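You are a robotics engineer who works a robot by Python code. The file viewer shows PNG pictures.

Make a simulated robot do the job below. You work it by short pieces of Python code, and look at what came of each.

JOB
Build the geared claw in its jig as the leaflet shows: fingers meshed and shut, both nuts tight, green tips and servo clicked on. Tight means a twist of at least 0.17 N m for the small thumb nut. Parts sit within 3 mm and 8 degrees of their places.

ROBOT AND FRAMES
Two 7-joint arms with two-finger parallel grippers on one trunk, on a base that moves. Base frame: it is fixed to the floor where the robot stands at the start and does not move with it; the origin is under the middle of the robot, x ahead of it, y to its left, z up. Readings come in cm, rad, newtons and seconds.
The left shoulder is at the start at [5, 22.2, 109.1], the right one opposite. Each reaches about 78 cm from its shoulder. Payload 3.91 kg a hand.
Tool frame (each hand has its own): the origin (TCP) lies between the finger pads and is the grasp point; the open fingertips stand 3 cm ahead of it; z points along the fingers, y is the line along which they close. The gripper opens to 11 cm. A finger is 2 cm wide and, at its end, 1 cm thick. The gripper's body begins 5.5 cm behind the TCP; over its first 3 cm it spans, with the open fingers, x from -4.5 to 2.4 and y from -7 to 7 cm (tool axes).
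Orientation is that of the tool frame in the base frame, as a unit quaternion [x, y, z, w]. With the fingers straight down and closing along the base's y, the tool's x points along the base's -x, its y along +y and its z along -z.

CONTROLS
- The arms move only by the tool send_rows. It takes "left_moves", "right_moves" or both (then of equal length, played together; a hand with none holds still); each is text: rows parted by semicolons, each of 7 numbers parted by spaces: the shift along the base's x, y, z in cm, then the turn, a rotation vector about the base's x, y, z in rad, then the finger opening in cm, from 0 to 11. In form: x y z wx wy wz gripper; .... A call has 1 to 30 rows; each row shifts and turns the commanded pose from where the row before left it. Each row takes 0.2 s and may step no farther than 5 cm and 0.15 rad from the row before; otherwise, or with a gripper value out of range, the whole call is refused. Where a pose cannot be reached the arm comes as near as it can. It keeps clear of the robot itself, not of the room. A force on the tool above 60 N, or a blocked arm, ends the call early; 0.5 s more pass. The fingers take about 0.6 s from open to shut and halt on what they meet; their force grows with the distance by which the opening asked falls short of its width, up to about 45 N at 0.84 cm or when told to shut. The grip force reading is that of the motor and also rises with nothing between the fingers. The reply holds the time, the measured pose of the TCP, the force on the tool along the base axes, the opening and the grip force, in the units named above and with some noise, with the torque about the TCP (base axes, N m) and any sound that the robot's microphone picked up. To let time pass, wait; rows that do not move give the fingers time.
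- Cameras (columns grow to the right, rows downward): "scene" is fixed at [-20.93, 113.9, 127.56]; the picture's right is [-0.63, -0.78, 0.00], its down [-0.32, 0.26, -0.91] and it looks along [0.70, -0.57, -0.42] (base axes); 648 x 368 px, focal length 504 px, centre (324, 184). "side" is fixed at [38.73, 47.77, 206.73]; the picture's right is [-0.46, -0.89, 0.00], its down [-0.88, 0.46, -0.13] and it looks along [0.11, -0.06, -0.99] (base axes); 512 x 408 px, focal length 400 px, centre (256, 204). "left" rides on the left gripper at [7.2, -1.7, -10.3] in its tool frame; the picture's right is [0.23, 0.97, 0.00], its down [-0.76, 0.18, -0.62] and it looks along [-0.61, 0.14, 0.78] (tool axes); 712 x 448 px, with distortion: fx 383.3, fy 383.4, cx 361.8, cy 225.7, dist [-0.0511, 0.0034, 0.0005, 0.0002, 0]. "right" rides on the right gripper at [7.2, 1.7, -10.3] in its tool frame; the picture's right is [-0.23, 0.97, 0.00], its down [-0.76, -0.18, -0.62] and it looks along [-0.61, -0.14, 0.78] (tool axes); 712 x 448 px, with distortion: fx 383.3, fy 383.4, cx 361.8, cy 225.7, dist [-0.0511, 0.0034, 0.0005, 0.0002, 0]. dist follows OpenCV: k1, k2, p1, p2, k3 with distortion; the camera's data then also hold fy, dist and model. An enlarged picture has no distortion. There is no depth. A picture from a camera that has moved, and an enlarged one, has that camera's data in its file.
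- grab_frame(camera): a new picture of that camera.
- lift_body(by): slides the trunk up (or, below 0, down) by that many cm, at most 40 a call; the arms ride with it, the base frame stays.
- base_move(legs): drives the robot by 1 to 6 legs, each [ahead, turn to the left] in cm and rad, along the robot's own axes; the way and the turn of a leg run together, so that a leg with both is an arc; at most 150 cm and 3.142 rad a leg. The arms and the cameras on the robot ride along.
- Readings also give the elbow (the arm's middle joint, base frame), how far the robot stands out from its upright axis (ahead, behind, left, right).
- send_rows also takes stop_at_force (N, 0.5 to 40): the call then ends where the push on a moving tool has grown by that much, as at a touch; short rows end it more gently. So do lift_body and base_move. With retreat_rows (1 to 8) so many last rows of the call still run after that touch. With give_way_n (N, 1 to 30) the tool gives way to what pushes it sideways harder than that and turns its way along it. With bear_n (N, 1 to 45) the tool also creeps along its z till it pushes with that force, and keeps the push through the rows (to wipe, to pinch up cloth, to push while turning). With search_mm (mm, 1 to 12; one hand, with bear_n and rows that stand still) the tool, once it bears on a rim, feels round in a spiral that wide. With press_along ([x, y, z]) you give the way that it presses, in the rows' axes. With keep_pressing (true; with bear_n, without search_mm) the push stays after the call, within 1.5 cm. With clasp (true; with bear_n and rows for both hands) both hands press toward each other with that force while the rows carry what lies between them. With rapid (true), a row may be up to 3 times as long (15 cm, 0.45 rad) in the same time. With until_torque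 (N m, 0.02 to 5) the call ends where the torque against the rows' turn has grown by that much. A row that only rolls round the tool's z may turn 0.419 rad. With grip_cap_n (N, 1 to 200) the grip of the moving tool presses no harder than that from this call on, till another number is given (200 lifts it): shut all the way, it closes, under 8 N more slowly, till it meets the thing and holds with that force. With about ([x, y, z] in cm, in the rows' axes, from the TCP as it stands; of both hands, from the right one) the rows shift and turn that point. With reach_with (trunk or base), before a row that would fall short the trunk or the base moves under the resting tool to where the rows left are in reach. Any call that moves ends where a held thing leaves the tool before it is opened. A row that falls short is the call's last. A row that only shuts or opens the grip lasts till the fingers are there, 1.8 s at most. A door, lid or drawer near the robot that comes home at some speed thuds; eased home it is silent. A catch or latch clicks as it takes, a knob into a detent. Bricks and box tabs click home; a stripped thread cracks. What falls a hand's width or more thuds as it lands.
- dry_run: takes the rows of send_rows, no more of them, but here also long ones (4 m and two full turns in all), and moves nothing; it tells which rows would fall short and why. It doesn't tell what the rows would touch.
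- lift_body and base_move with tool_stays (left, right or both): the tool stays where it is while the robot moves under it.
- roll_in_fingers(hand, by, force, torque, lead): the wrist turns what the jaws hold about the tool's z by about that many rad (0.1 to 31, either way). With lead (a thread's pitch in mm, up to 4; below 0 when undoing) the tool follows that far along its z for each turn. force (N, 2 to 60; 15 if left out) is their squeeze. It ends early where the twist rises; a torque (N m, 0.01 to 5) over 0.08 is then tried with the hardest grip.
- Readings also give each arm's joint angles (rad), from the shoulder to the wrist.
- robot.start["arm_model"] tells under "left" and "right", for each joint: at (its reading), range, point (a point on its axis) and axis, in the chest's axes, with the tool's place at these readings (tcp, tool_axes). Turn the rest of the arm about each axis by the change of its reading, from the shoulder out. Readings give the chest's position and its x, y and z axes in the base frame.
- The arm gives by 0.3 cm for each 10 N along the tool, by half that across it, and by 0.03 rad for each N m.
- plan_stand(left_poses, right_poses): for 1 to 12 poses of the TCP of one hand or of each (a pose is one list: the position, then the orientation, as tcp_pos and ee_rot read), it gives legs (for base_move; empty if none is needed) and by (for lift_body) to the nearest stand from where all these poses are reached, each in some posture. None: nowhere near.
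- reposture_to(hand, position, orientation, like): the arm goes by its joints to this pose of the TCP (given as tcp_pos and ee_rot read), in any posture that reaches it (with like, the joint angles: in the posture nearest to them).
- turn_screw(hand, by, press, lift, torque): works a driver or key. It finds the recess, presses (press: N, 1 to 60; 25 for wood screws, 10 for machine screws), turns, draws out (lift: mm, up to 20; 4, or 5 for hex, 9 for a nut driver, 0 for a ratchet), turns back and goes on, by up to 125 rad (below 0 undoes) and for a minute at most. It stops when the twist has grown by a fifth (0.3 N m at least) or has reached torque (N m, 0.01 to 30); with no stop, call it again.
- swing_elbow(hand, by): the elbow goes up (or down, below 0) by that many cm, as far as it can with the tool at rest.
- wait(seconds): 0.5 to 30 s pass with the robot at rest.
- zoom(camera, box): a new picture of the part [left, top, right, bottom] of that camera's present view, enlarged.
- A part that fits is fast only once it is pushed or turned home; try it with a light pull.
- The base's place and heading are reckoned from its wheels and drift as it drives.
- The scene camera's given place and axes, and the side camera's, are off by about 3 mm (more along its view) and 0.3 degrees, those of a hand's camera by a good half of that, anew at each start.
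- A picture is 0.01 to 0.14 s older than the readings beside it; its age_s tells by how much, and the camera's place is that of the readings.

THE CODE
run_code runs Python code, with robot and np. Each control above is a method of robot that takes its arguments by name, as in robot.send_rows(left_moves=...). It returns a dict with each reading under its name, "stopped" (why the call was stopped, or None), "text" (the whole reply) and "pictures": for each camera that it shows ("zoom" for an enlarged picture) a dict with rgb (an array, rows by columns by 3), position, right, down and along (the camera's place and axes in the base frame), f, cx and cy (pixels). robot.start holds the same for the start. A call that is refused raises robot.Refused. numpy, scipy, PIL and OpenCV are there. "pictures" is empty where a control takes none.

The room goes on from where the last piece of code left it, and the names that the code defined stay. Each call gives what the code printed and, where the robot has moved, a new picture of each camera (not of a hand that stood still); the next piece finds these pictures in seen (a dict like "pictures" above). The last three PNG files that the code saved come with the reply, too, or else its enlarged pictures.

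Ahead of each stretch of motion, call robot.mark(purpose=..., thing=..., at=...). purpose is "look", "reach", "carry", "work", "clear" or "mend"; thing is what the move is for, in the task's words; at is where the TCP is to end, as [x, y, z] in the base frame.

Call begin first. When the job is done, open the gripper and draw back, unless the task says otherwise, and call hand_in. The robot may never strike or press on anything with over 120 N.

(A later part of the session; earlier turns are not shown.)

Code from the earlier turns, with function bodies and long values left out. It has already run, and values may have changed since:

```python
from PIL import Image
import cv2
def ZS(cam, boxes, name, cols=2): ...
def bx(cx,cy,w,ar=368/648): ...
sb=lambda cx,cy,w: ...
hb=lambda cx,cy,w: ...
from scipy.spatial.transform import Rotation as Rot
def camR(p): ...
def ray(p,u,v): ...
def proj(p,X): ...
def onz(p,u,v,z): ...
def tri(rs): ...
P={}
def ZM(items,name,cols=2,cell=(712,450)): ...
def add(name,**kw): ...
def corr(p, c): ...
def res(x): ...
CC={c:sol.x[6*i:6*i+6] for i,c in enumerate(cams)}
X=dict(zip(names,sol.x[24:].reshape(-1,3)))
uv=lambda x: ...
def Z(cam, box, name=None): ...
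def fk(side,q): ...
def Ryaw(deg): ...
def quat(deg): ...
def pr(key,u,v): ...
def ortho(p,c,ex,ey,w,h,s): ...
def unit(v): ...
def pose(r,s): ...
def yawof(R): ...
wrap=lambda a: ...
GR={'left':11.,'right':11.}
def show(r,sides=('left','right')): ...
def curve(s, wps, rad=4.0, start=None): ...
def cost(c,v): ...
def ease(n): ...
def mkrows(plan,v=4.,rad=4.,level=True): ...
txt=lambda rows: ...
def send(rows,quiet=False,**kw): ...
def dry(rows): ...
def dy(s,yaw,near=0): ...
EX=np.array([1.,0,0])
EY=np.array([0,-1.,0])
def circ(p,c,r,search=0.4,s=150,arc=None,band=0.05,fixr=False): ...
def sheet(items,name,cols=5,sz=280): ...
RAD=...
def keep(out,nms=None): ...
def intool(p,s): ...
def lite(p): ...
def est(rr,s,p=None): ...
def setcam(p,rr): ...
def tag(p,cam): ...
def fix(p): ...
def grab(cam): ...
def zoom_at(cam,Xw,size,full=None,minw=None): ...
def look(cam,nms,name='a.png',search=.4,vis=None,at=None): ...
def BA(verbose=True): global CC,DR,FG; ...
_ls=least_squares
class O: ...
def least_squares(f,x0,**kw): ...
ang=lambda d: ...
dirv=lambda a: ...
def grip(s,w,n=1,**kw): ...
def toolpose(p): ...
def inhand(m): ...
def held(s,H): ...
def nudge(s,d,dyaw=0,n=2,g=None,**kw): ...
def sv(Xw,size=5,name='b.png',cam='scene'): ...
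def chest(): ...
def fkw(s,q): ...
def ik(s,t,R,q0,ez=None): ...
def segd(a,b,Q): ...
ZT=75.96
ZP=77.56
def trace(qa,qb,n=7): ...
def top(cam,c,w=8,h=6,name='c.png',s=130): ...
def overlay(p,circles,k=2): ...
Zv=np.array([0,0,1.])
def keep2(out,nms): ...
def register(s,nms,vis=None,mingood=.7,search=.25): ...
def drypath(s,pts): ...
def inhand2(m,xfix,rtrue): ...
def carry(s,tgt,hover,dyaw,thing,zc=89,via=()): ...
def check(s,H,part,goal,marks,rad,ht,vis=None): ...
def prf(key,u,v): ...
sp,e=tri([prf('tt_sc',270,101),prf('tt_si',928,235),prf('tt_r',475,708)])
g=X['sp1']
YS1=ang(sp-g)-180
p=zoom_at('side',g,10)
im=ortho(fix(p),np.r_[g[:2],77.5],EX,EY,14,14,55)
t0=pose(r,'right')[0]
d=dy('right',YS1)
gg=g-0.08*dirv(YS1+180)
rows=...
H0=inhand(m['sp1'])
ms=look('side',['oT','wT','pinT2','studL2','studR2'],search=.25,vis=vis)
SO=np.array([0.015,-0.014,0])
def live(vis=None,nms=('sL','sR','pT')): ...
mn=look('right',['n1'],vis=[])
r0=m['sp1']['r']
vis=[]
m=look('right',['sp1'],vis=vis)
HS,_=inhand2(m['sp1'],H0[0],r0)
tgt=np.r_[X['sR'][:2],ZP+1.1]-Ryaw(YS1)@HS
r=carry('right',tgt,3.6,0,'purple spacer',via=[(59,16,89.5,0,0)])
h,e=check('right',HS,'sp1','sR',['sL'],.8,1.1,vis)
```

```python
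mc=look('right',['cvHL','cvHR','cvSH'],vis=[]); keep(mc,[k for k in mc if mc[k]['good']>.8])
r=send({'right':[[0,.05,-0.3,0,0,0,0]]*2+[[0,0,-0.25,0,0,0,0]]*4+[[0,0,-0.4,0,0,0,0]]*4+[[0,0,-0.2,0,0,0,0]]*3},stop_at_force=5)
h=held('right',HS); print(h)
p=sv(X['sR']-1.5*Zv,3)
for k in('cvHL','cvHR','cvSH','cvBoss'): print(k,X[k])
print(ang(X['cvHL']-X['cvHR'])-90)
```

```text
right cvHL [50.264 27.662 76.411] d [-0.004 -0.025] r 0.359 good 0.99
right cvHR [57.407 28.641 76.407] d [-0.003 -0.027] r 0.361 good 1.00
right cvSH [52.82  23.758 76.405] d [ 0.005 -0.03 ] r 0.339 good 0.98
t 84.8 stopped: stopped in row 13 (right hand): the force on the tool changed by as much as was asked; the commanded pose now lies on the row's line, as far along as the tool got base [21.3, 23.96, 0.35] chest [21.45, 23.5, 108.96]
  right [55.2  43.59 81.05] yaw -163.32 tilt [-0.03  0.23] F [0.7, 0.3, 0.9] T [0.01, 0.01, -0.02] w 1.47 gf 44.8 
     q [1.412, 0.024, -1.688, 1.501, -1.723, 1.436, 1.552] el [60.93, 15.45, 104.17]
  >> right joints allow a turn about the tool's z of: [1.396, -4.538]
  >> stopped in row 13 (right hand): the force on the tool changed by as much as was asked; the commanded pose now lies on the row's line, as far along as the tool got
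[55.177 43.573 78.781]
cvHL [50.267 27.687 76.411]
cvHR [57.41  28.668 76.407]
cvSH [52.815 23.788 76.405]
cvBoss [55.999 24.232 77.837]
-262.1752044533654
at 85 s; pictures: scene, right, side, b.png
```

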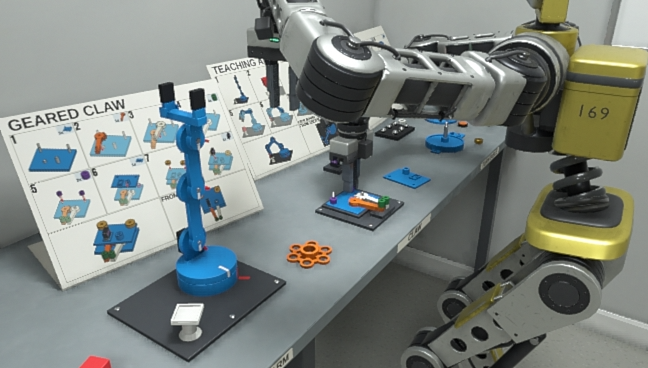

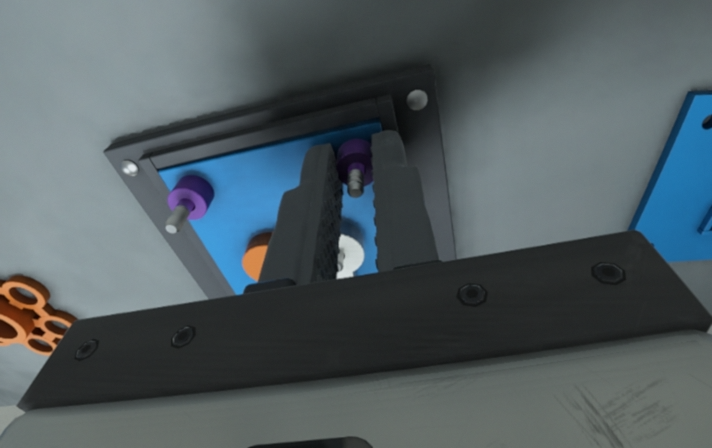

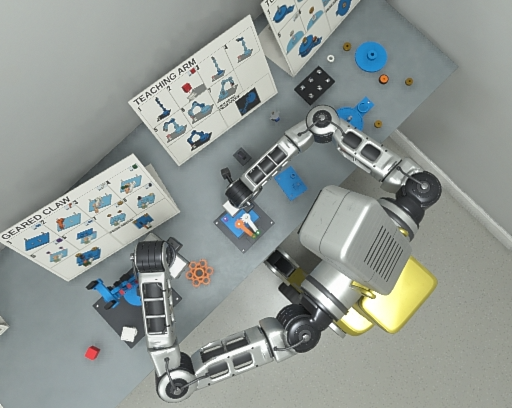

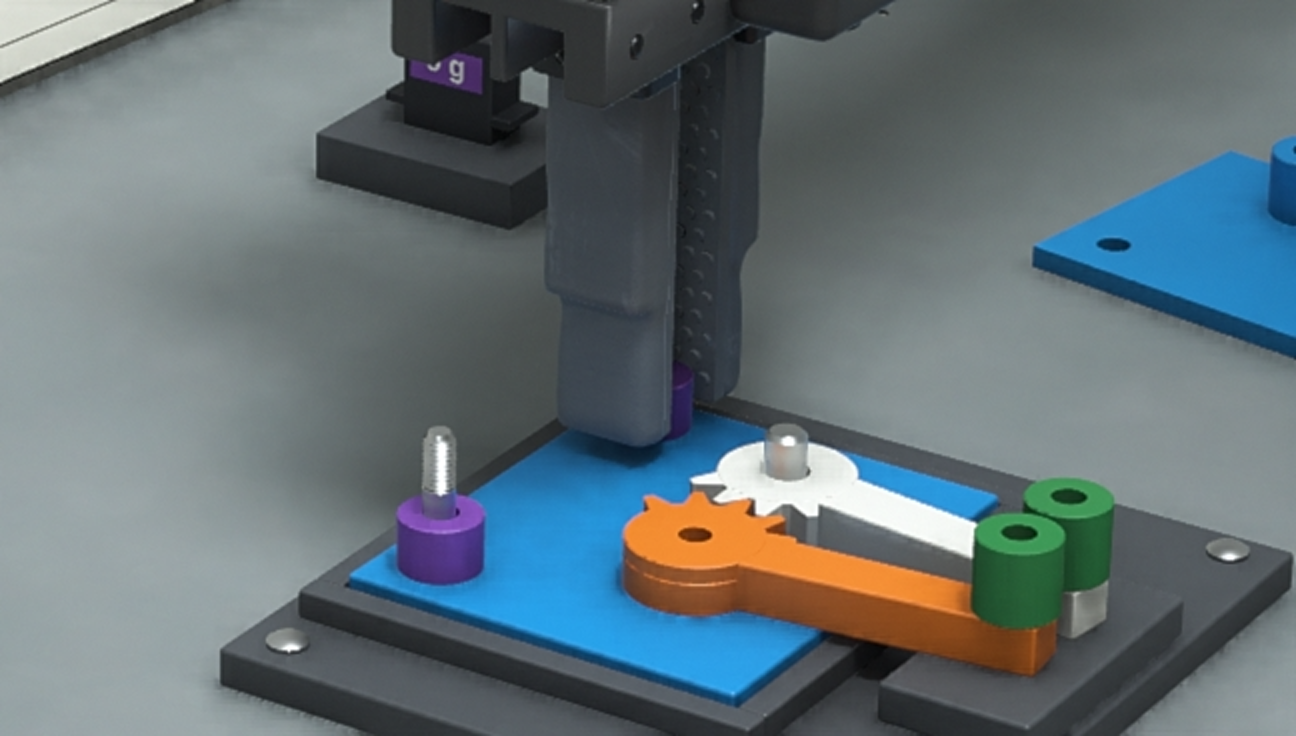

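```python
t0=pose(r,'right')[0]
robot.mark(purpose='clear',thing='purple spacer',at=[float(t0[0]),float(t0[1]),88])
r=grip('right',2.8,quiet=True)
AC=wrap(ang(X['cvHL']-X['cvHR'])-90); g=X['cvBoss']; d=dy('right',AC+180,80)
rows=mkrows({'right':[(t0[0],t0[1],88,d*.05,2.8),(g[0],g[1],87,d*.97,2.8),(g[0],g[1],79.95,d,2.8)]},v=3,rad=3); dry(rows)
robot.mark(purpose='reach',thing='blue cover plate',at=[float(g[0]),float(g[1]),79.95])
r=send(rows)
RAD.update(cvHL=.358,cvHR=.358,cvBoss=.447,cvSH=.34)
vis=[]; m0=look('right',['cvHL','cvHR','cvSH','cvBoss'],vis=vis); print({k:inhand(v) for k,v in m0.items()})
live(vis); sheet(vis,'a.png',4)
p=sv(X['pT'],5)
```

```text
15 rows: every row is in reach
t 88.8 stopped: None base [21.3, 23.96, 0.35] chest [21.43, 23.5, 108.95]
  right [55.94 24.12 79.9 ] yaw -82.30 tilt [0.06 0.25] F [0.5, 0.5, 1.4] T [0.02, 0.03, -0.01] w 2.85 gf 0.1 
     q [1.41, 0.677, -1.775, 2.15, -1.848, 1.386, 0.152] el [62.11, -3.51, 104.46]
  >> right joints allow a turn about the tool's z of: [2.967, -3.142]
right cvHL [50.175 27.684 76.411] d [-0.092 -0.003] r 0.364 good 1.00
right cvHR [57.345 28.662 76.407] d [-0.065 -0.007] r 0.363 good 0.96
right cvSH [52.733 23.773 76.405] d [-0.081 -0.015] r 0.343 good 0.72
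right cvBoss [55.93  24.215 77.837] d [-0.07  -0.018] r 0.456 good 1.00
{'cvHL': array([ 4.352, -5.275,  3.505]), 'cvHR': array([4.356, 1.961, 3.525]), 'cvSH': array([ 0.133, -3.266,  3.504]), 'cvBoss': array([ 0.144, -0.036,  2.078])}
side sL [53.15  50.509 80.249] d [-0.005  0.   ] r 0.215 good 0.92
side sR [55.224 43.607 80.244] d [-0.009  0.001] r 0.216 good 0.86
side pT [50.62  44.318 79.347] d [-0.015  0.006] r 0.320 good 0.86
at 89 s; pictures: scene, right, side, a.png, b.png
```

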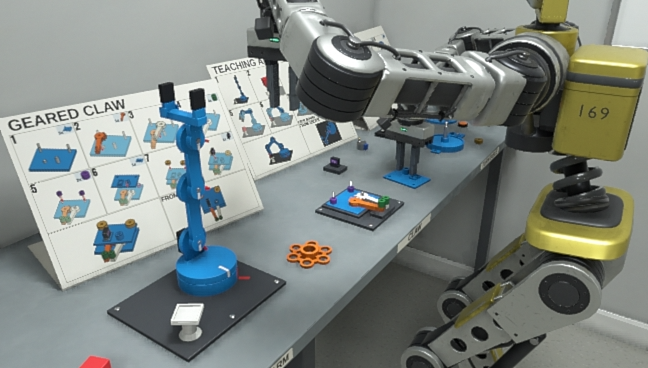

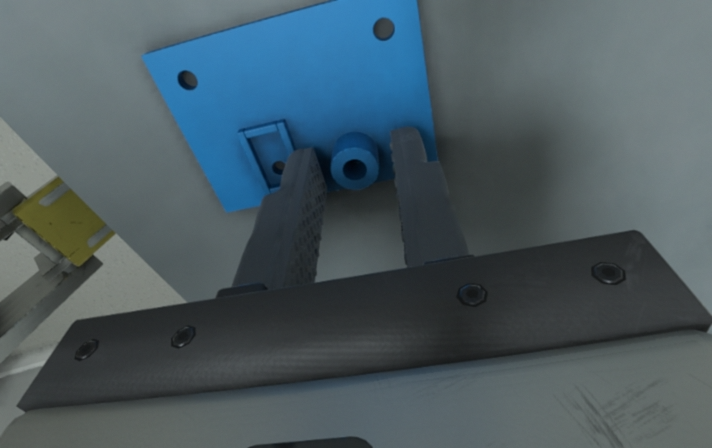

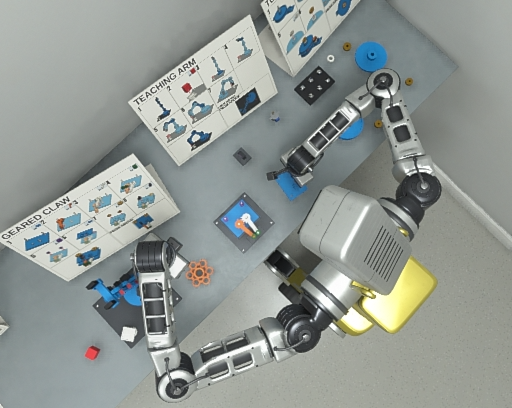

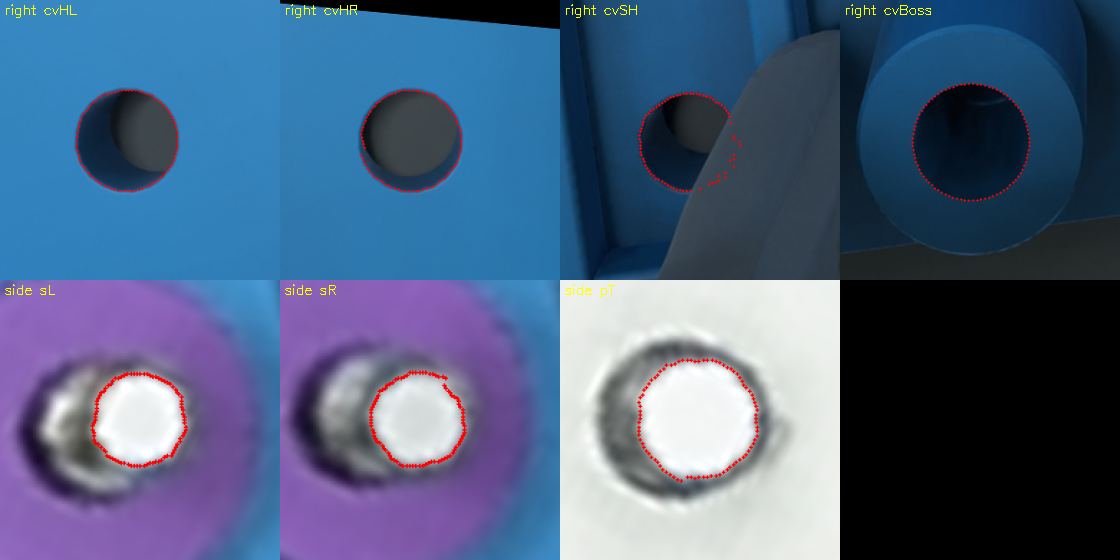

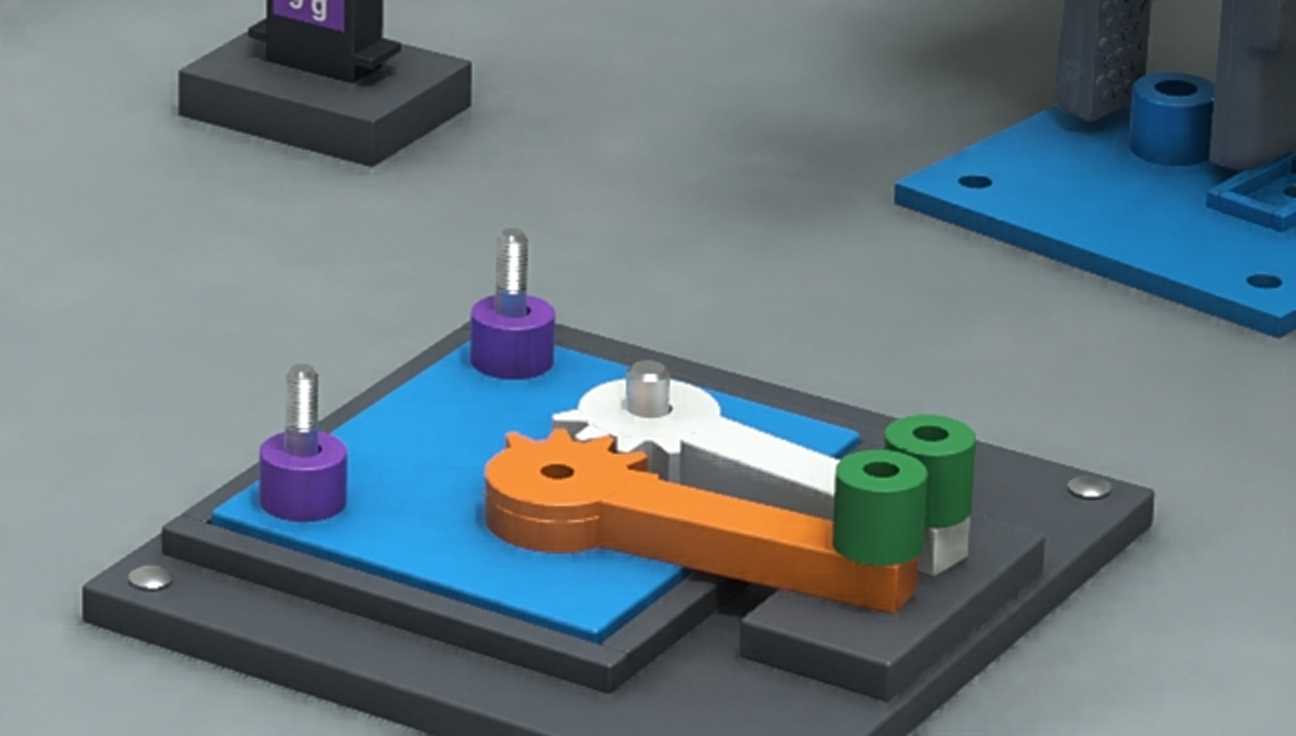

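```python
CM={'cvHL':np.array([4.2,-5.2,0]),'cvHR':np.array([4.2,2.0,0]),'cvBoss':np.array([0,0,-1.41])}
def coverfit(m):
    def f(x): return np.r_[np.concatenate([(proj(corr(intool(m[k]['p'],'right'),CC['right']),x[:3]+Rot.from_rotvec(x[3:]).apply(CM[k]))-m[k]['px'])*14/m[k]['p']['f']/.005 for k in CM]),x[3:5]/.02]
    so=_ls(f,np.r_[0.15,0,3.45,0,0,0]); print('cover in hand',so.x[:3],np.degrees(so.x[3:]),so.fun.round(1)); x=so.x
    return {k:x[:3]+Rot.from_rotvec(x[3:]).apply(CM[k]) for k in CM},x
coverfit(m0)
r=grip('right',0)
vis=[]; m=look('right',list(CM),vis=vis); HC,xc=coverfit(m)
AJ=ang(X['sL']-X['sR'])-90; YC=AJ+180+np.degrees(xc[5]); print(AJ,YC)
tgt=np.r_[((X['sL']+X['sR'])/2)[:2],ZP+1.6]-Ryaw(YC)@(HC['cvHL']+HC['cvHR'])/2
r=carry('right',tgt,2.7,dy('right',YC,-80),'blue cover plate',zc=87.5)
m=look('right',list(CM),at={k:held('right',HC[k]) for k in CM},vis=vis,search=.25); HC,xc=coverfit(m); sheet(vis,'a.png',6,230)
hh={k:held('right',HC[k]) for k in CM}
for k,gk in zip(CM,('sL','sR','pT')): print(k,X[gk]-hh[k])
cs=[(hh[k],RAD[k],(255,0,0)) for k in CM]+[(X[k],RAD[k],(0,0,255)) for k in('sL','sR','pT')]
ps=zoom_at('scene',(hh['cvHL']+hh['cvBoss'])/2-Zv,5); Image.fromarray(overlay(ps,cs)).save('b.png')
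```

```text
cover in hand [ 0.17  -0.035  3.443] [ 0.166 -0.043 -0.043] [ 0.   0.2  0.3 -0.1 -0.3 -0.1  0.1 -0. ]
t 89.5 stopped: None base [21.3, 23.96, 0.35] chest [21.44, 23.5, 108.94]
  right [55.92 24.11 79.91] yaw -82.30 tilt [-0.01  0.16] F [0.0, 0.4, 0.0] T [-0.02, 0.05, -0.01] w 1.66 gf 45.3 
     q [1.412, 0.677, -1.775, 2.15, -1.847, 1.386, 0.152] el [62.22, -3.62, 104.7]
  >> right joints allow a turn about the tool's z of: [2.967, -3.142]
right cvHL [50.189 27.712 76.411] d [-0.079  0.025] r 0.364 good 1.00
right cvHR [57.357 28.715 76.407] d [-0.053  0.047] r 0.363 good 0.94
right cvBoss [55.957 24.26  77.837] d [-0.043  0.028] r 0.456 good 1.00
cover in hand [ 0.219 -0.004  3.457] [ 0.099 -0.059 -0.246] [-0.   0.2  0.3 -0.1 -0.3 -0.1  0.1 -0.1]
16.727197634354667 196.4816350584347
13 rows: every row is in reach
t 92.6 stopped: None base [21.3, 23.96, 0.35] chest [21.46, 23.68, 109.11]
  right [50.48 44.34 85.38] yaw -163.67 tilt [ 0.16 -0.32] F [0.3, -1.0, -1.2] T [0.03, 0.0, -0.03] w 1.66 gf 45.4 
     q [1.468, -0.042, -1.632, 1.599, -1.676, 1.522, 1.707] el [60.4, 17.47, 106.31]
  >> right joints allow a turn about the tool's z of: [1.222, -4.712]
right cvHL [53.206 50.656 81.836] d [-0.001 -0.003] r 0.361 good 1.00
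right cvHR [55.276 43.765 81.859] d [0.006 0.004] r 0.356 good 0.84
right cvBoss [50.674 44.477 83.26 ] d [ 0.003 -0.001] r 0.454 good 0.84
cover in hand [0.224 0.002 3.453] [-0.041 -0.047 -0.342] [-0.   0.1  0.1 -0.  -0.1 -0.1 -0.  -0. ]
cvHL [-0.038 -0.164 -1.579]
cvHR [-0.038 -0.173 -1.624]
cvBoss [-0.041 -0.174 -3.917]
at 93 s; pictures: scene, right, side, a.png, b.png
```

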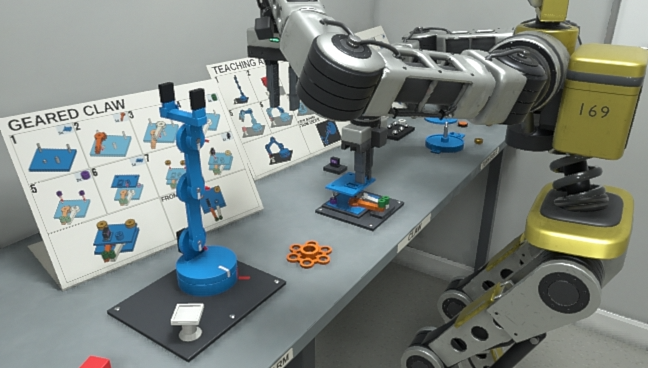

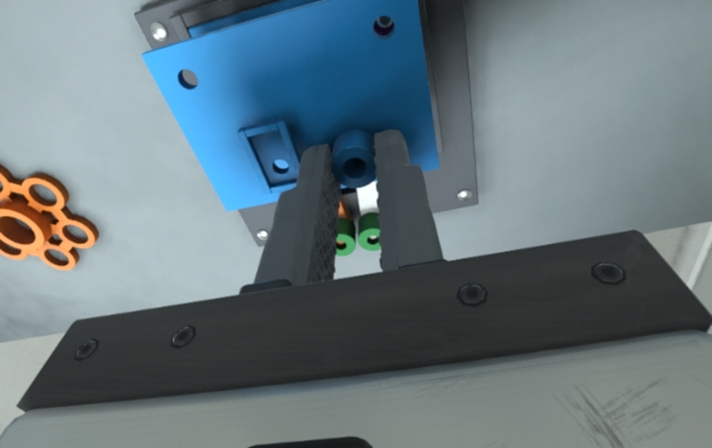

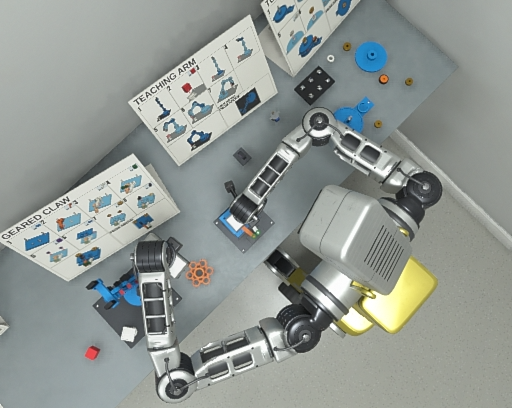

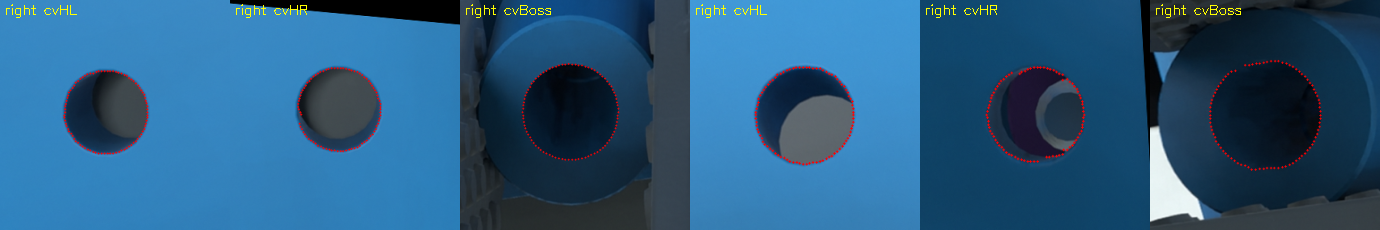

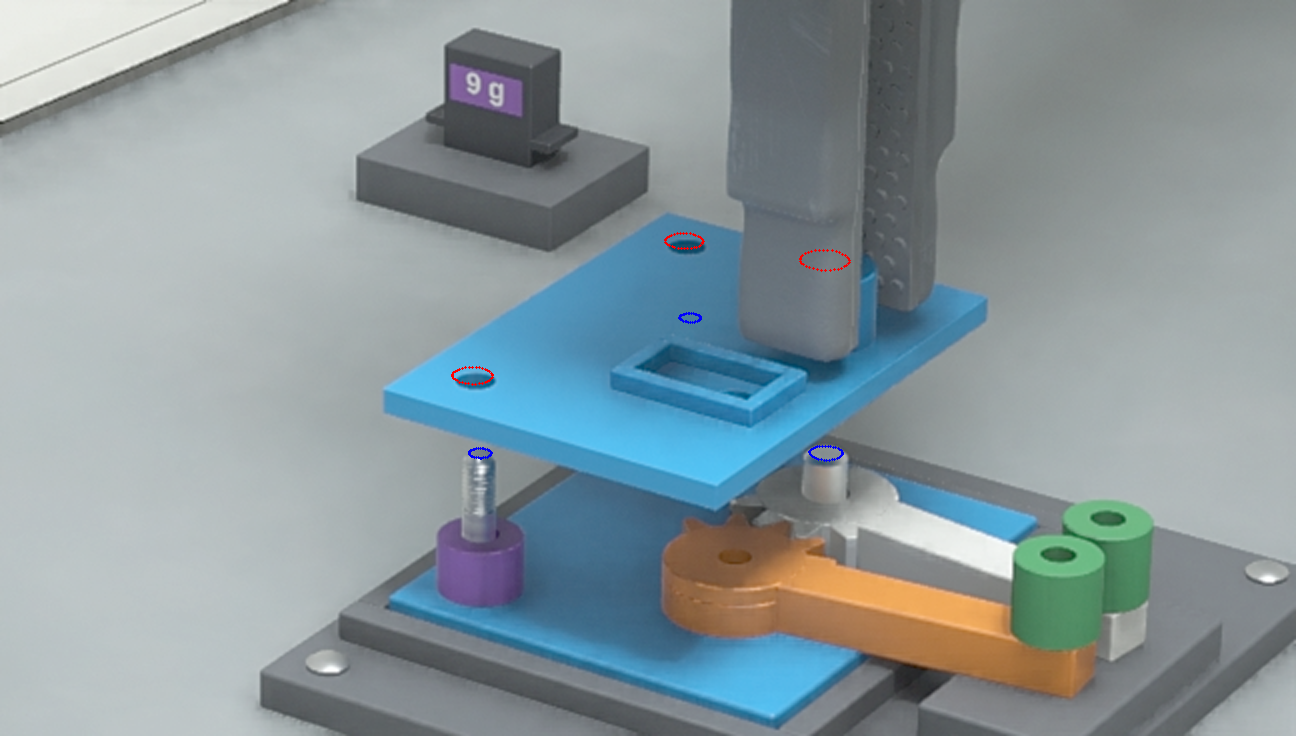

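```python
X['oT']=ms['oT']['c']+SO; X['wT']=ms['wT']['c']+SO
def covercheck():
    vis=[]; register('right',['sR','wT','oT'],vis,mingood=.55,search=.12); sheet(vis,'a.png')
    hh={k:held('right',HC[k]) for k in CM}; E=np.array([X[gk]-hh[k] for k,gk in zip(CM,('sL','sR','pT'))]); print(E,hh['cvHL'][2])
    cs=[(hh[k],RAD[k],(255,0,0)) for k in CM]+[(X[k],RAD[k],(0,0,255)) for k in('sL','sR','pT')]
    ps=zoom_at('scene',(hh['cvHL']+hh['cvBoss'])/2-Zv,5); Image.fromarray(overlay(ps,cs)).save('b.png'); return E.mean(0),hh
e,hh=covercheck()
r=nudge('right',[e[0]*.85,e[1]*.85,-0.75])
e,hh=covercheck()
```

```text
right sR [55.248 43.637 80.244] d [0.009 0.045] r 0.200 good 0.68
right wT [44.479 43.258 80.06 ] d [-0.007  0.062] r 0.324 good 0.90
right oT [44.003 44.965 80.06 ] d [-0.011  0.072] r 0.326 good 0.81
registered on ['sR', 'wT', 'oT'] [ 0.048 -0.002  0.027] [-0.6  0.1  0.2  0.1  0.7 -0.1]
[[-0.022 -0.11  -1.556]
 [-0.027 -0.119 -1.603]
 [-0.029 -0.117 -3.895]] 81.80487085118993
t 93.4 stopped: None base [21.31, 23.96, 0.35] chest [21.47, 23.68, 109.11]
  right [50.44 44.32 84.44] yaw -163.67 tilt [ 0.16 -0.32] F [0.5, 0.0, -0.3] T [0.01, -0.01, 0.01] w 1.66 gf 44.6 
     q [1.456, -0.04, -1.644, 1.599, -1.688, 1.51, 1.705] el [60.14, 17.46, 105.64]
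  >> right joints allow a turn about the tool's z of: [1.222, -4.712]
right sR [55.238 43.689 80.244] d [-0.002  0.096] r 0.199 good 1.00
right wT [44.525 43.298 80.06 ] d [0.039 0.102] r 0.323 good 1.00
right oT [44.051 44.996 80.06 ] d [0.037 0.103] r 0.323 good 0.77
registered on ['sR', 'wT', 'oT'] [ 0.088  0.023 -0.035] [-0.  -0.2 -0.   0.2  0.4  0.1]
[[-0.048 -0.015 -0.793]
 [-0.056 -0.026 -0.838]
 [-0.06  -0.023 -3.138]] 81.04172194662219
at 93 s; pictures: scene, right, side, a.png, b.png
```

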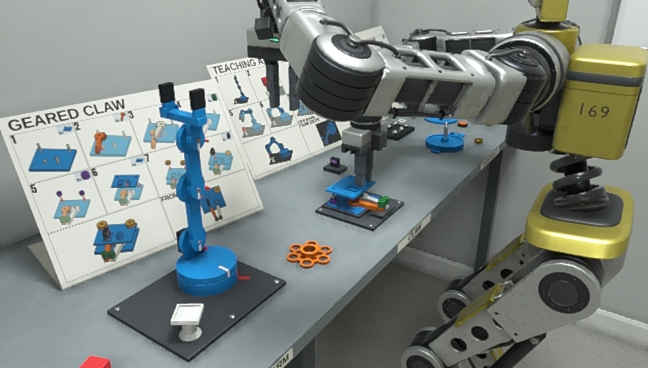

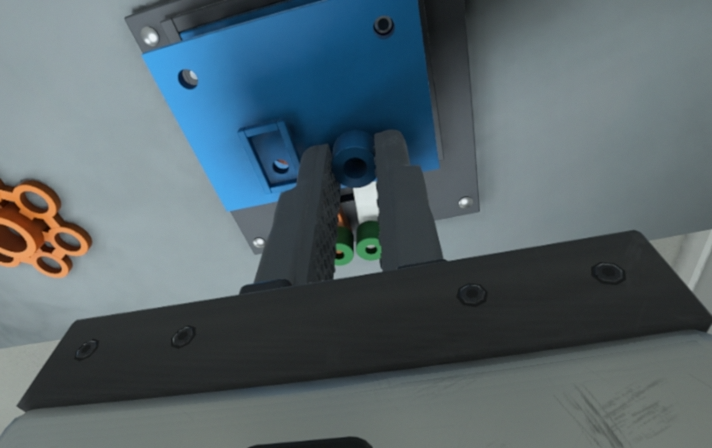

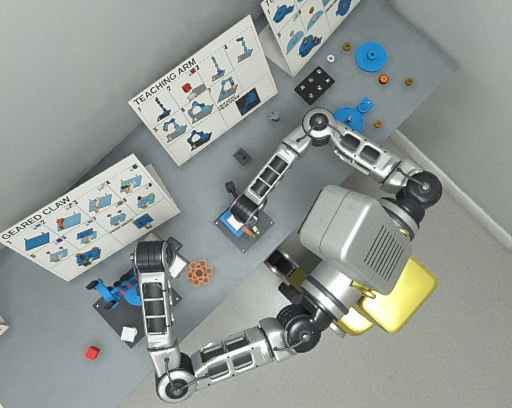

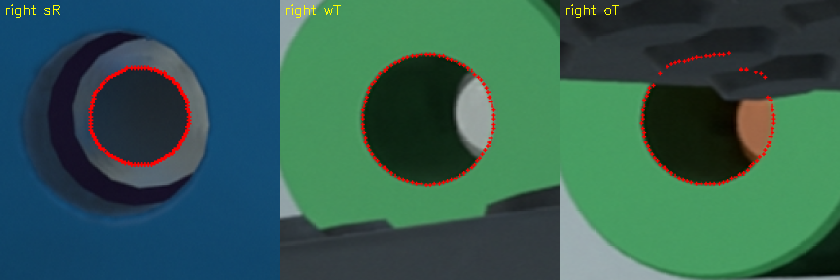

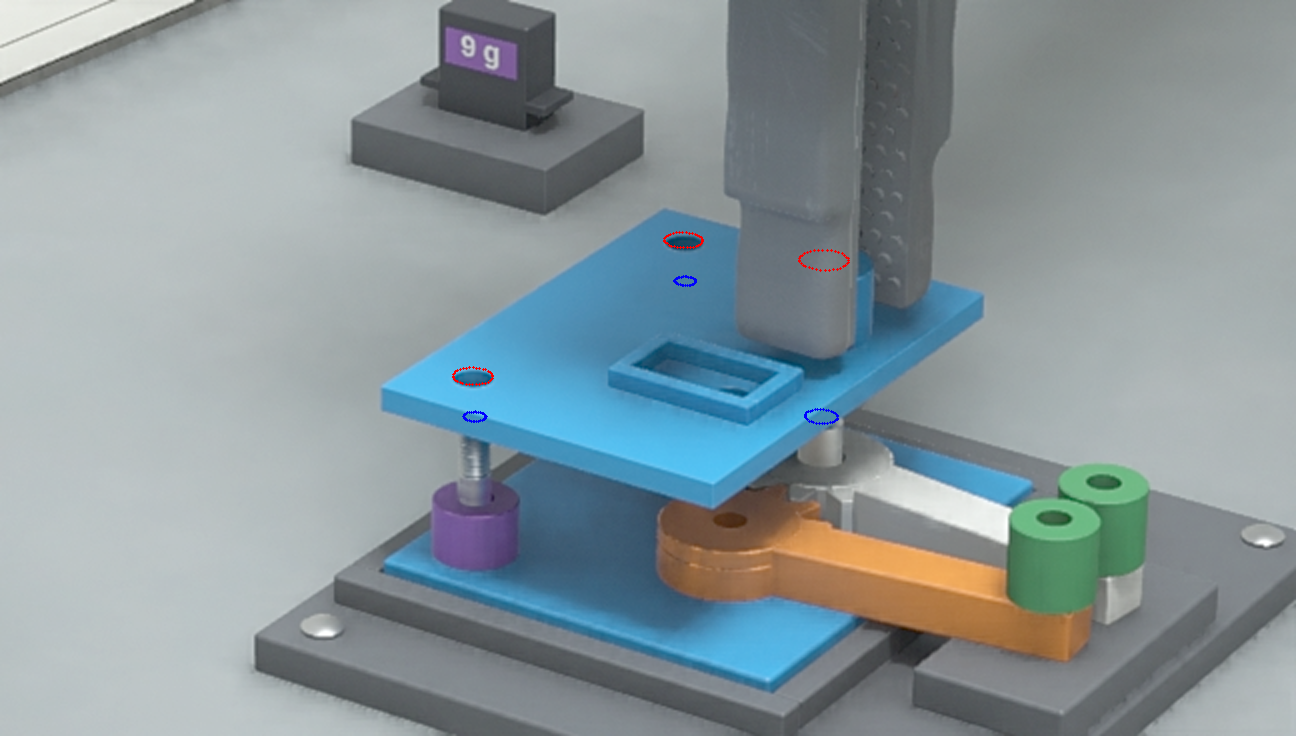

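```python
r=send({'right':[[-.03,-.015,-0.2,0,0,0,0]]+[[0,0,-0.21,0,0,0,0]]*9},stop_at_force=4)
vis=[]; register('right',['sR','sL'],vis)
m=look('right',list(CM),at={k:held('right',HC[k]) for k in CM},vis=vis,search=.15); sheet(vis,'a.png')
print({k:held('right',HC[k]) for k in CM})
p=sv(X['pT'],5)
```

```text
t 95.7 stopped: None base [21.31, 23.96, 0.35] chest [21.46, 23.67, 109.11]
  right [50.41 44.21 82.64] yaw -163.67 tilt [ 0.26 -0.19] F [0.2, -0.4, 2.5] T [0.11, -0.05, 0.01] w 1.66 gf 44.7 
     q [1.426, -0.044, -1.676, 1.587, -1.721, 1.478, 1.703] el [60.09, 17.2, 104.5]
  >> right joints allow a turn about the tool's z of: [1.571, -4.712]
right sR [55.224 43.622 80.244] d [-0.015  0.029] r 0.200 good 1.00
right sL [53.149 50.551 80.249] d [-0.016  0.056] r 0.202 good 1.00
registered on ['sR', 'sL'] [ 0.033 -0.024  0.026] [-0.2 -0.2  0.3  0.2]
right cvHL [53.113 50.522 79.137] d [-0.006 -0.004] r 0.361 good 0.59
right cvHR [55.175 43.616 79.171] d [-0.025 -0.016] r 0.368 good 0.39
right cvBoss [50.596 44.339 80.562] d [-0. -0.] r 0.454 good 0.78
{'cvHL': array([53.119, 50.525, 79.137]), 'cvHR': array([55.2  , 43.633, 79.171]), 'cvBoss': array([50.596, 44.339, 80.562])}
at 96 s; pictures: scene, right, side, a.png, b.png
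```

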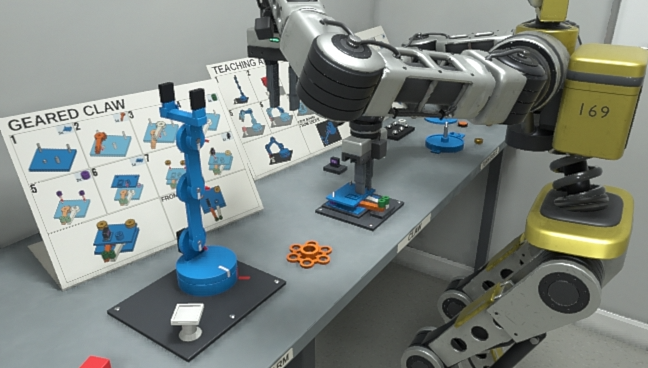

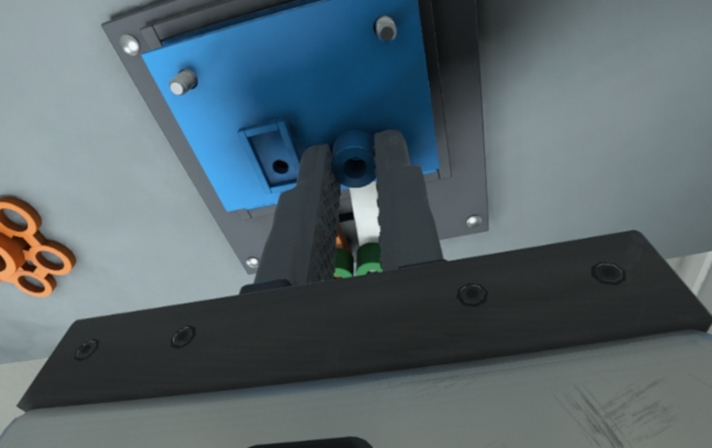

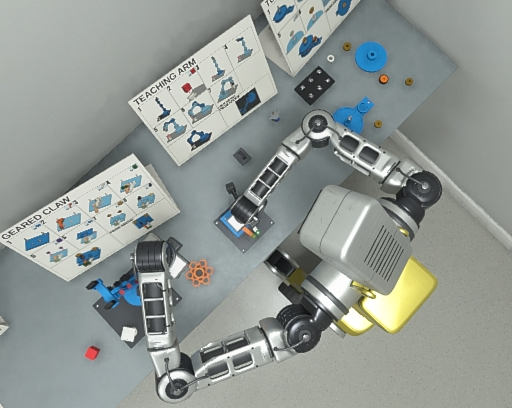

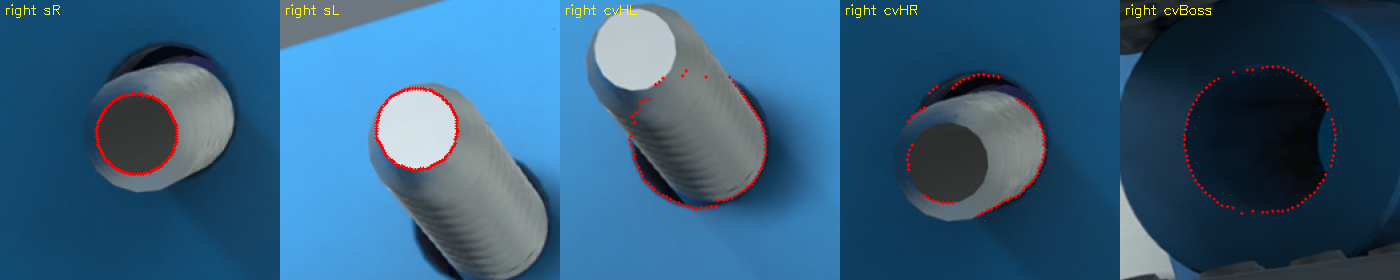

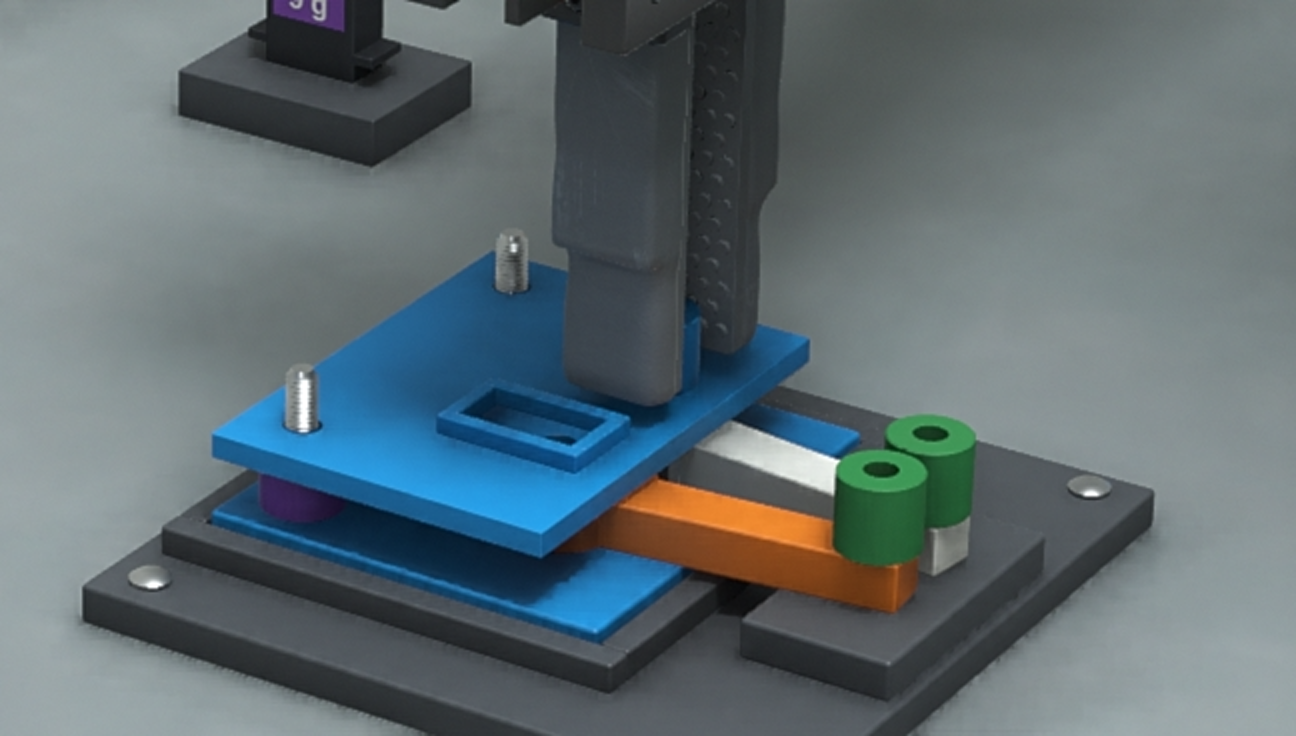

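```python
t0=pose(r,'right')[0]
robot.mark(purpose='clear',thing='blue cover plate',at=[float(t0[0]),float(t0[1]),89])
r=grip('right',2.8,quiet=True)
g=X['n1']+[0.02,0.05,0]; d=dy('right',-60,100)
rows=mkrows({'right':[(t0[0],t0[1],89,d*.05,2.8),(58.5,16,90,d*.5,3.6),(g[0],g[1],88.5,d*.97,4),(g[0],g[1],82.5,d,4)]},v=4,rad=3)
rows['right'][-1][2]-=0; rows['right']+=[[0,0,-(82.5-ZT-3.6)*k,0,0,0,4] for k in(.35,.3,.23,.12)]; dry(rows)
robot.mark(purpose='reach',thing='thumb nut',at=[float(g[0]),float(g[1]),ZT+3.6])
r=send(rows)
RAD.update(n1=.33,n2=.33)
vis=[]; m=look('right',['n1'],vis=vis); H0=inhand(m['n1']); print(H0)
X['cB']=np.r_[X['pT'][:2],80.5]; RAD['cB']=.45
live(vis,('sL','sR','cB','oT','wT')); sheet(vis,'a.png',6,230)
p=sv(X['pT'],5); p=sv(m['n1']['c']-.5*Zv,4,'c.png','right')
```

```text
23 rows: every row is in reach
t 101.2 stopped: None base [21.3, 23.96, 0.35] chest [21.36, 23.62, 108.85]
  right [58.42 -9.52 79.44] yaw -60.00 tilt [ 0.2  -0.11] F [0.2, 0.1, -0.4] T [0.0, 0.02, 0.0] w 3.98 gf 0.1 
     q [1.37, 1.871, -1.819, 2.196, -1.792, 1.183, -1.388] el [37.07, -25.37, 109.97]
  >> right joints allow a turn about the tool's z of: [4.363, -1.571]
right n1 [58.395 -9.503 77.347] d [-0.106  0.156] r 0.333 good 1.00
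[0.018 0.01  2.101]
side sL [53.148 50.509 80.249] d [-0.016  0.014] r 0.216 good 0.74
side sR [55.222 43.608 80.244] d [-0.017  0.015] r 0.208 good 0.87
side cB [50.593 44.241 80.5  ] d [-0.042 -0.062] r 0.429 good 0.64
side oT [44.033 44.837 80.06 ] d [ 0.019 -0.056] r 0.312 good 0.99
side wT [44.492 43.194 80.06 ] d [ 0.006 -0.003] r 0.323 good 0.82
at 101 s; pictures: scene, right, side, a.png, b.png, c.png
```

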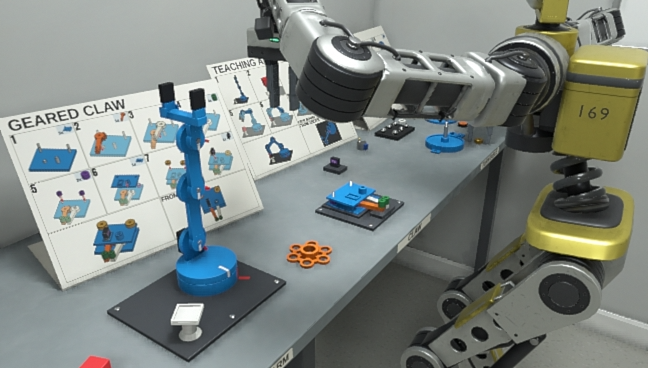

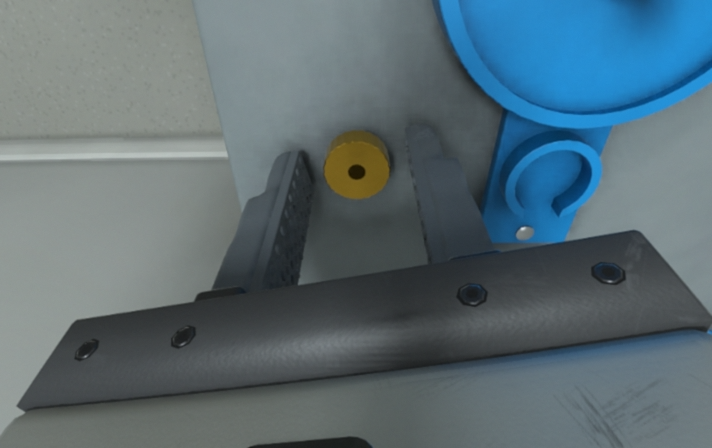

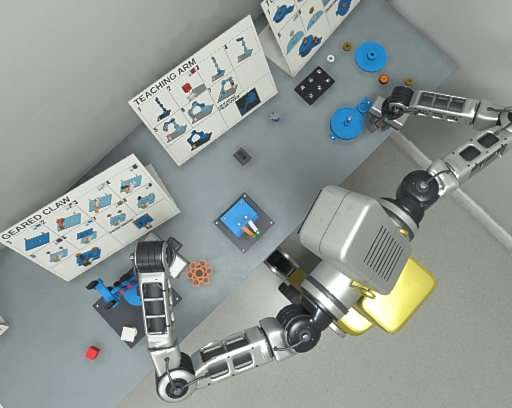

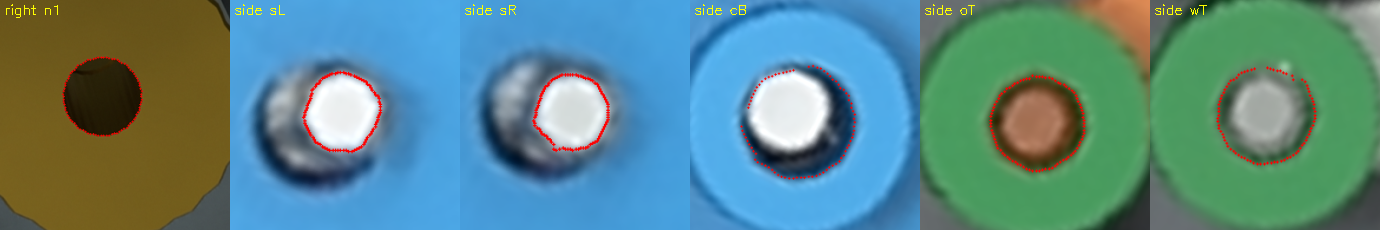

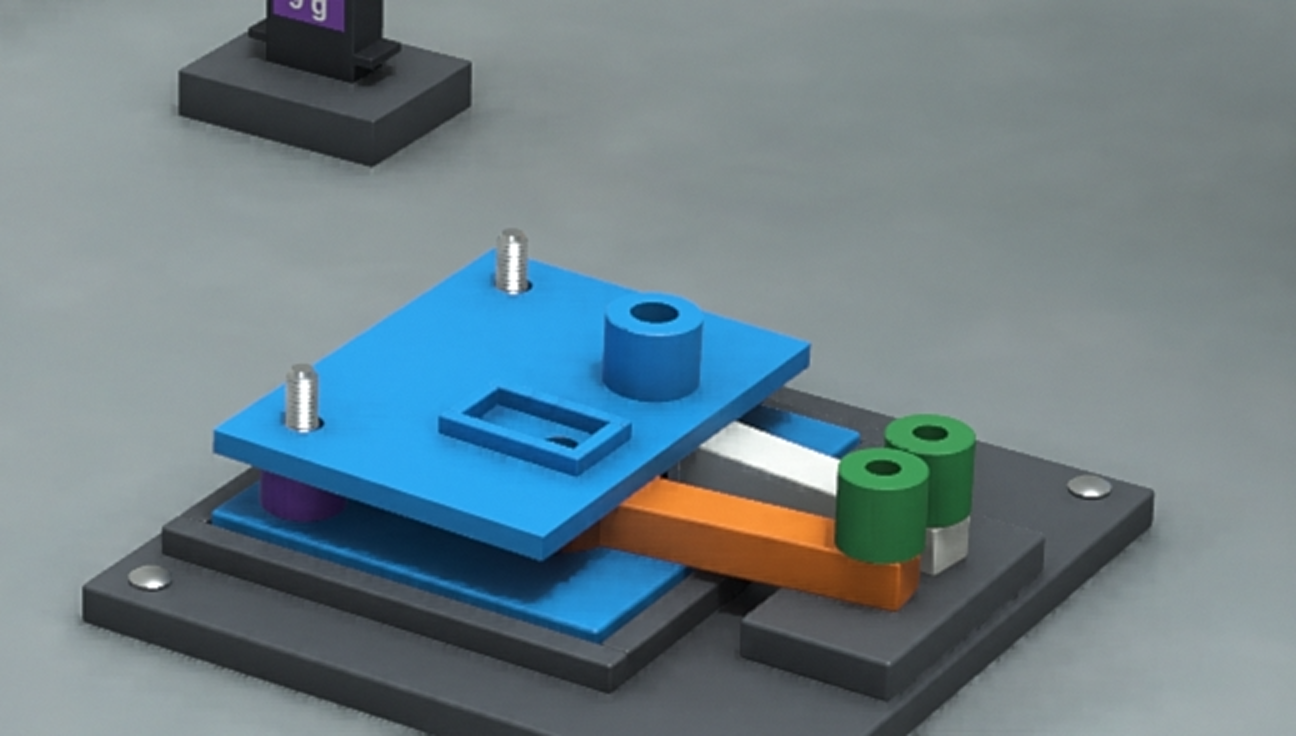

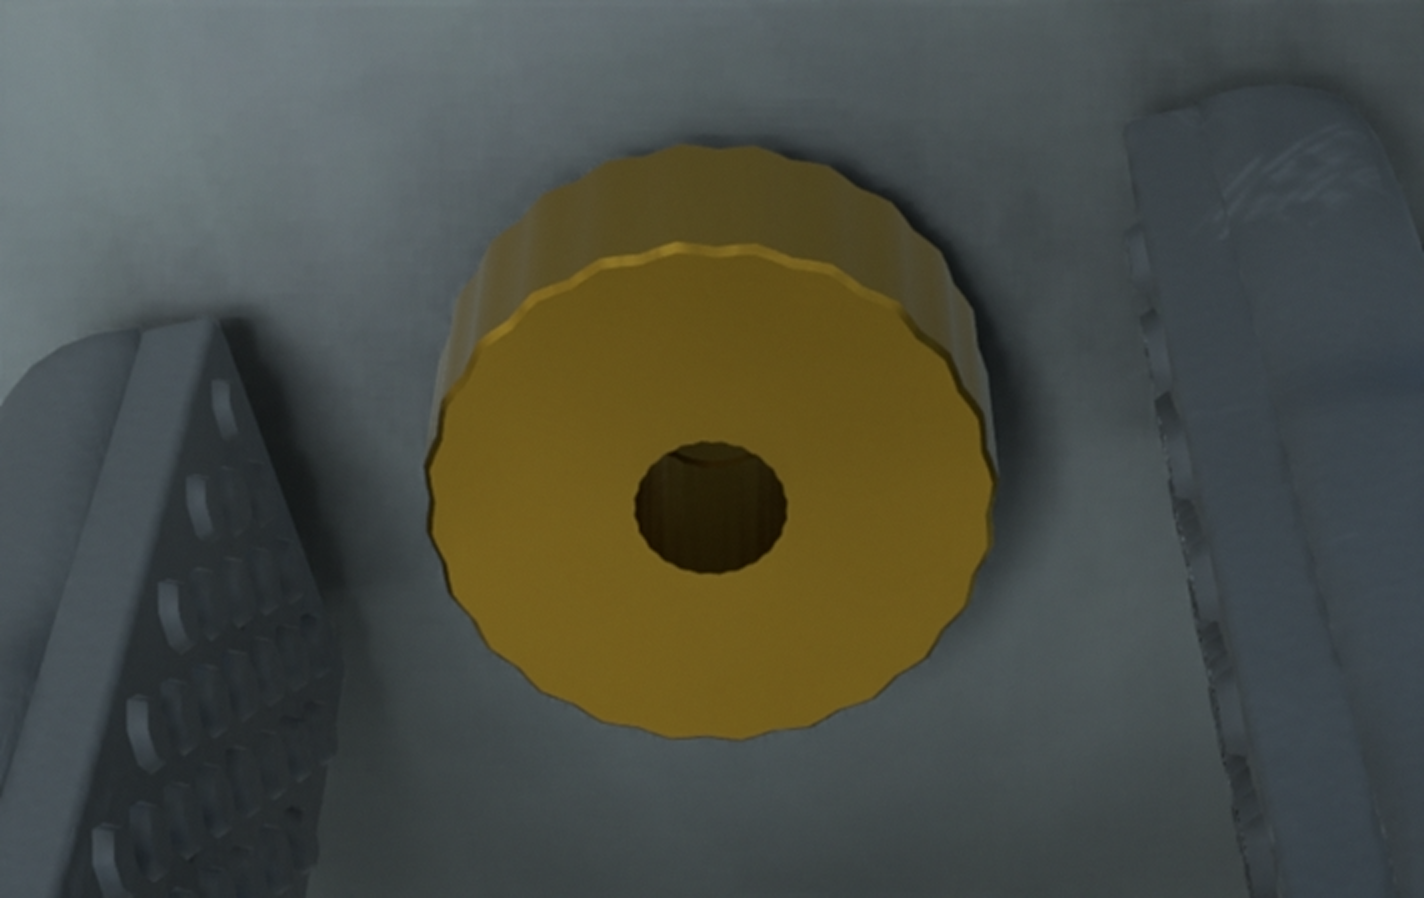

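```python
keep(m); r0=m['n1']['r']
r=grip('right',0)
vis=[]; m=look('right',['n1'],vis=vis); HN,_=inhand2(m['n1'],H0[0],r0)
YN=30
tgt=np.r_[X['sR'][:2],80.25+1.4]-Ryaw(YN)@HN; d=dy('right',YN,90)
r=carry('right',tgt,1.0,d,'thumb nut',via=[(59,16,90,d*.5,0)])
h,e=check('right',HN,'n1','sR',['sL'],1.22,1.0,vis)
```

```text
t 101.8 stopped: None base [21.3, 23.96, 0.35] chest [21.36, 23.63, 108.85]
  right [58.43 -9.52 79.43] yaw -60.00 tilt [ 0.2  -0.11] F [0.6, -0.1, -0.6] T [0.02, -0.01, -0.01] w 2.33 gf 45.1 
     q [1.37, 1.871, -1.819, 2.196, -1.794, 1.183, -1.388] el [37.07, -25.37, 109.97]
  >> right joints allow a turn about the tool's z of: [4.363, -1.571]
right n1 [58.41  -9.522 77.347] d [-0.091  0.138] r 0.334 good 1.00
flat [0.008 0.004 2.094] by x [0.018 0.007 2.077] by size [0.019 0.007 2.075]
19 rows: every row is in reach
t 106.0 stopped: None base [21.3, 23.96, 0.35] chest [21.48, 23.49, 108.97]
  right [55.25 43.69 84.76] yaw 29.80 tilt [0. 0.] F [-0.3, 0.5, -0.7] T [0.02, 0.01, -0.02] w 2.33 gf 45.2 
     q [1.471, 0.03, -1.63, 1.527, -1.667, 1.504, -1.813] el [61.14, 15.56, 105.83]
  >> right joints allow a turn about the tool's z of: [4.887, -1.047]
right sL [53.239 50.499 80.249] d [0.075 0.004] r 0.203 good 0.88
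registered on ['sL'] [ 0.024 -0.054 -0.022] [ 0.1 -0.2]
held [55.188 43.607 82.706] err [ 0.049 -0.014 -2.462]
right n1 [55.187 43.605 82.706] d [-0.    -0.003] r 0.332 good 1.00
at 106 s; pictures: scene, right, side, a.png, b.png
```

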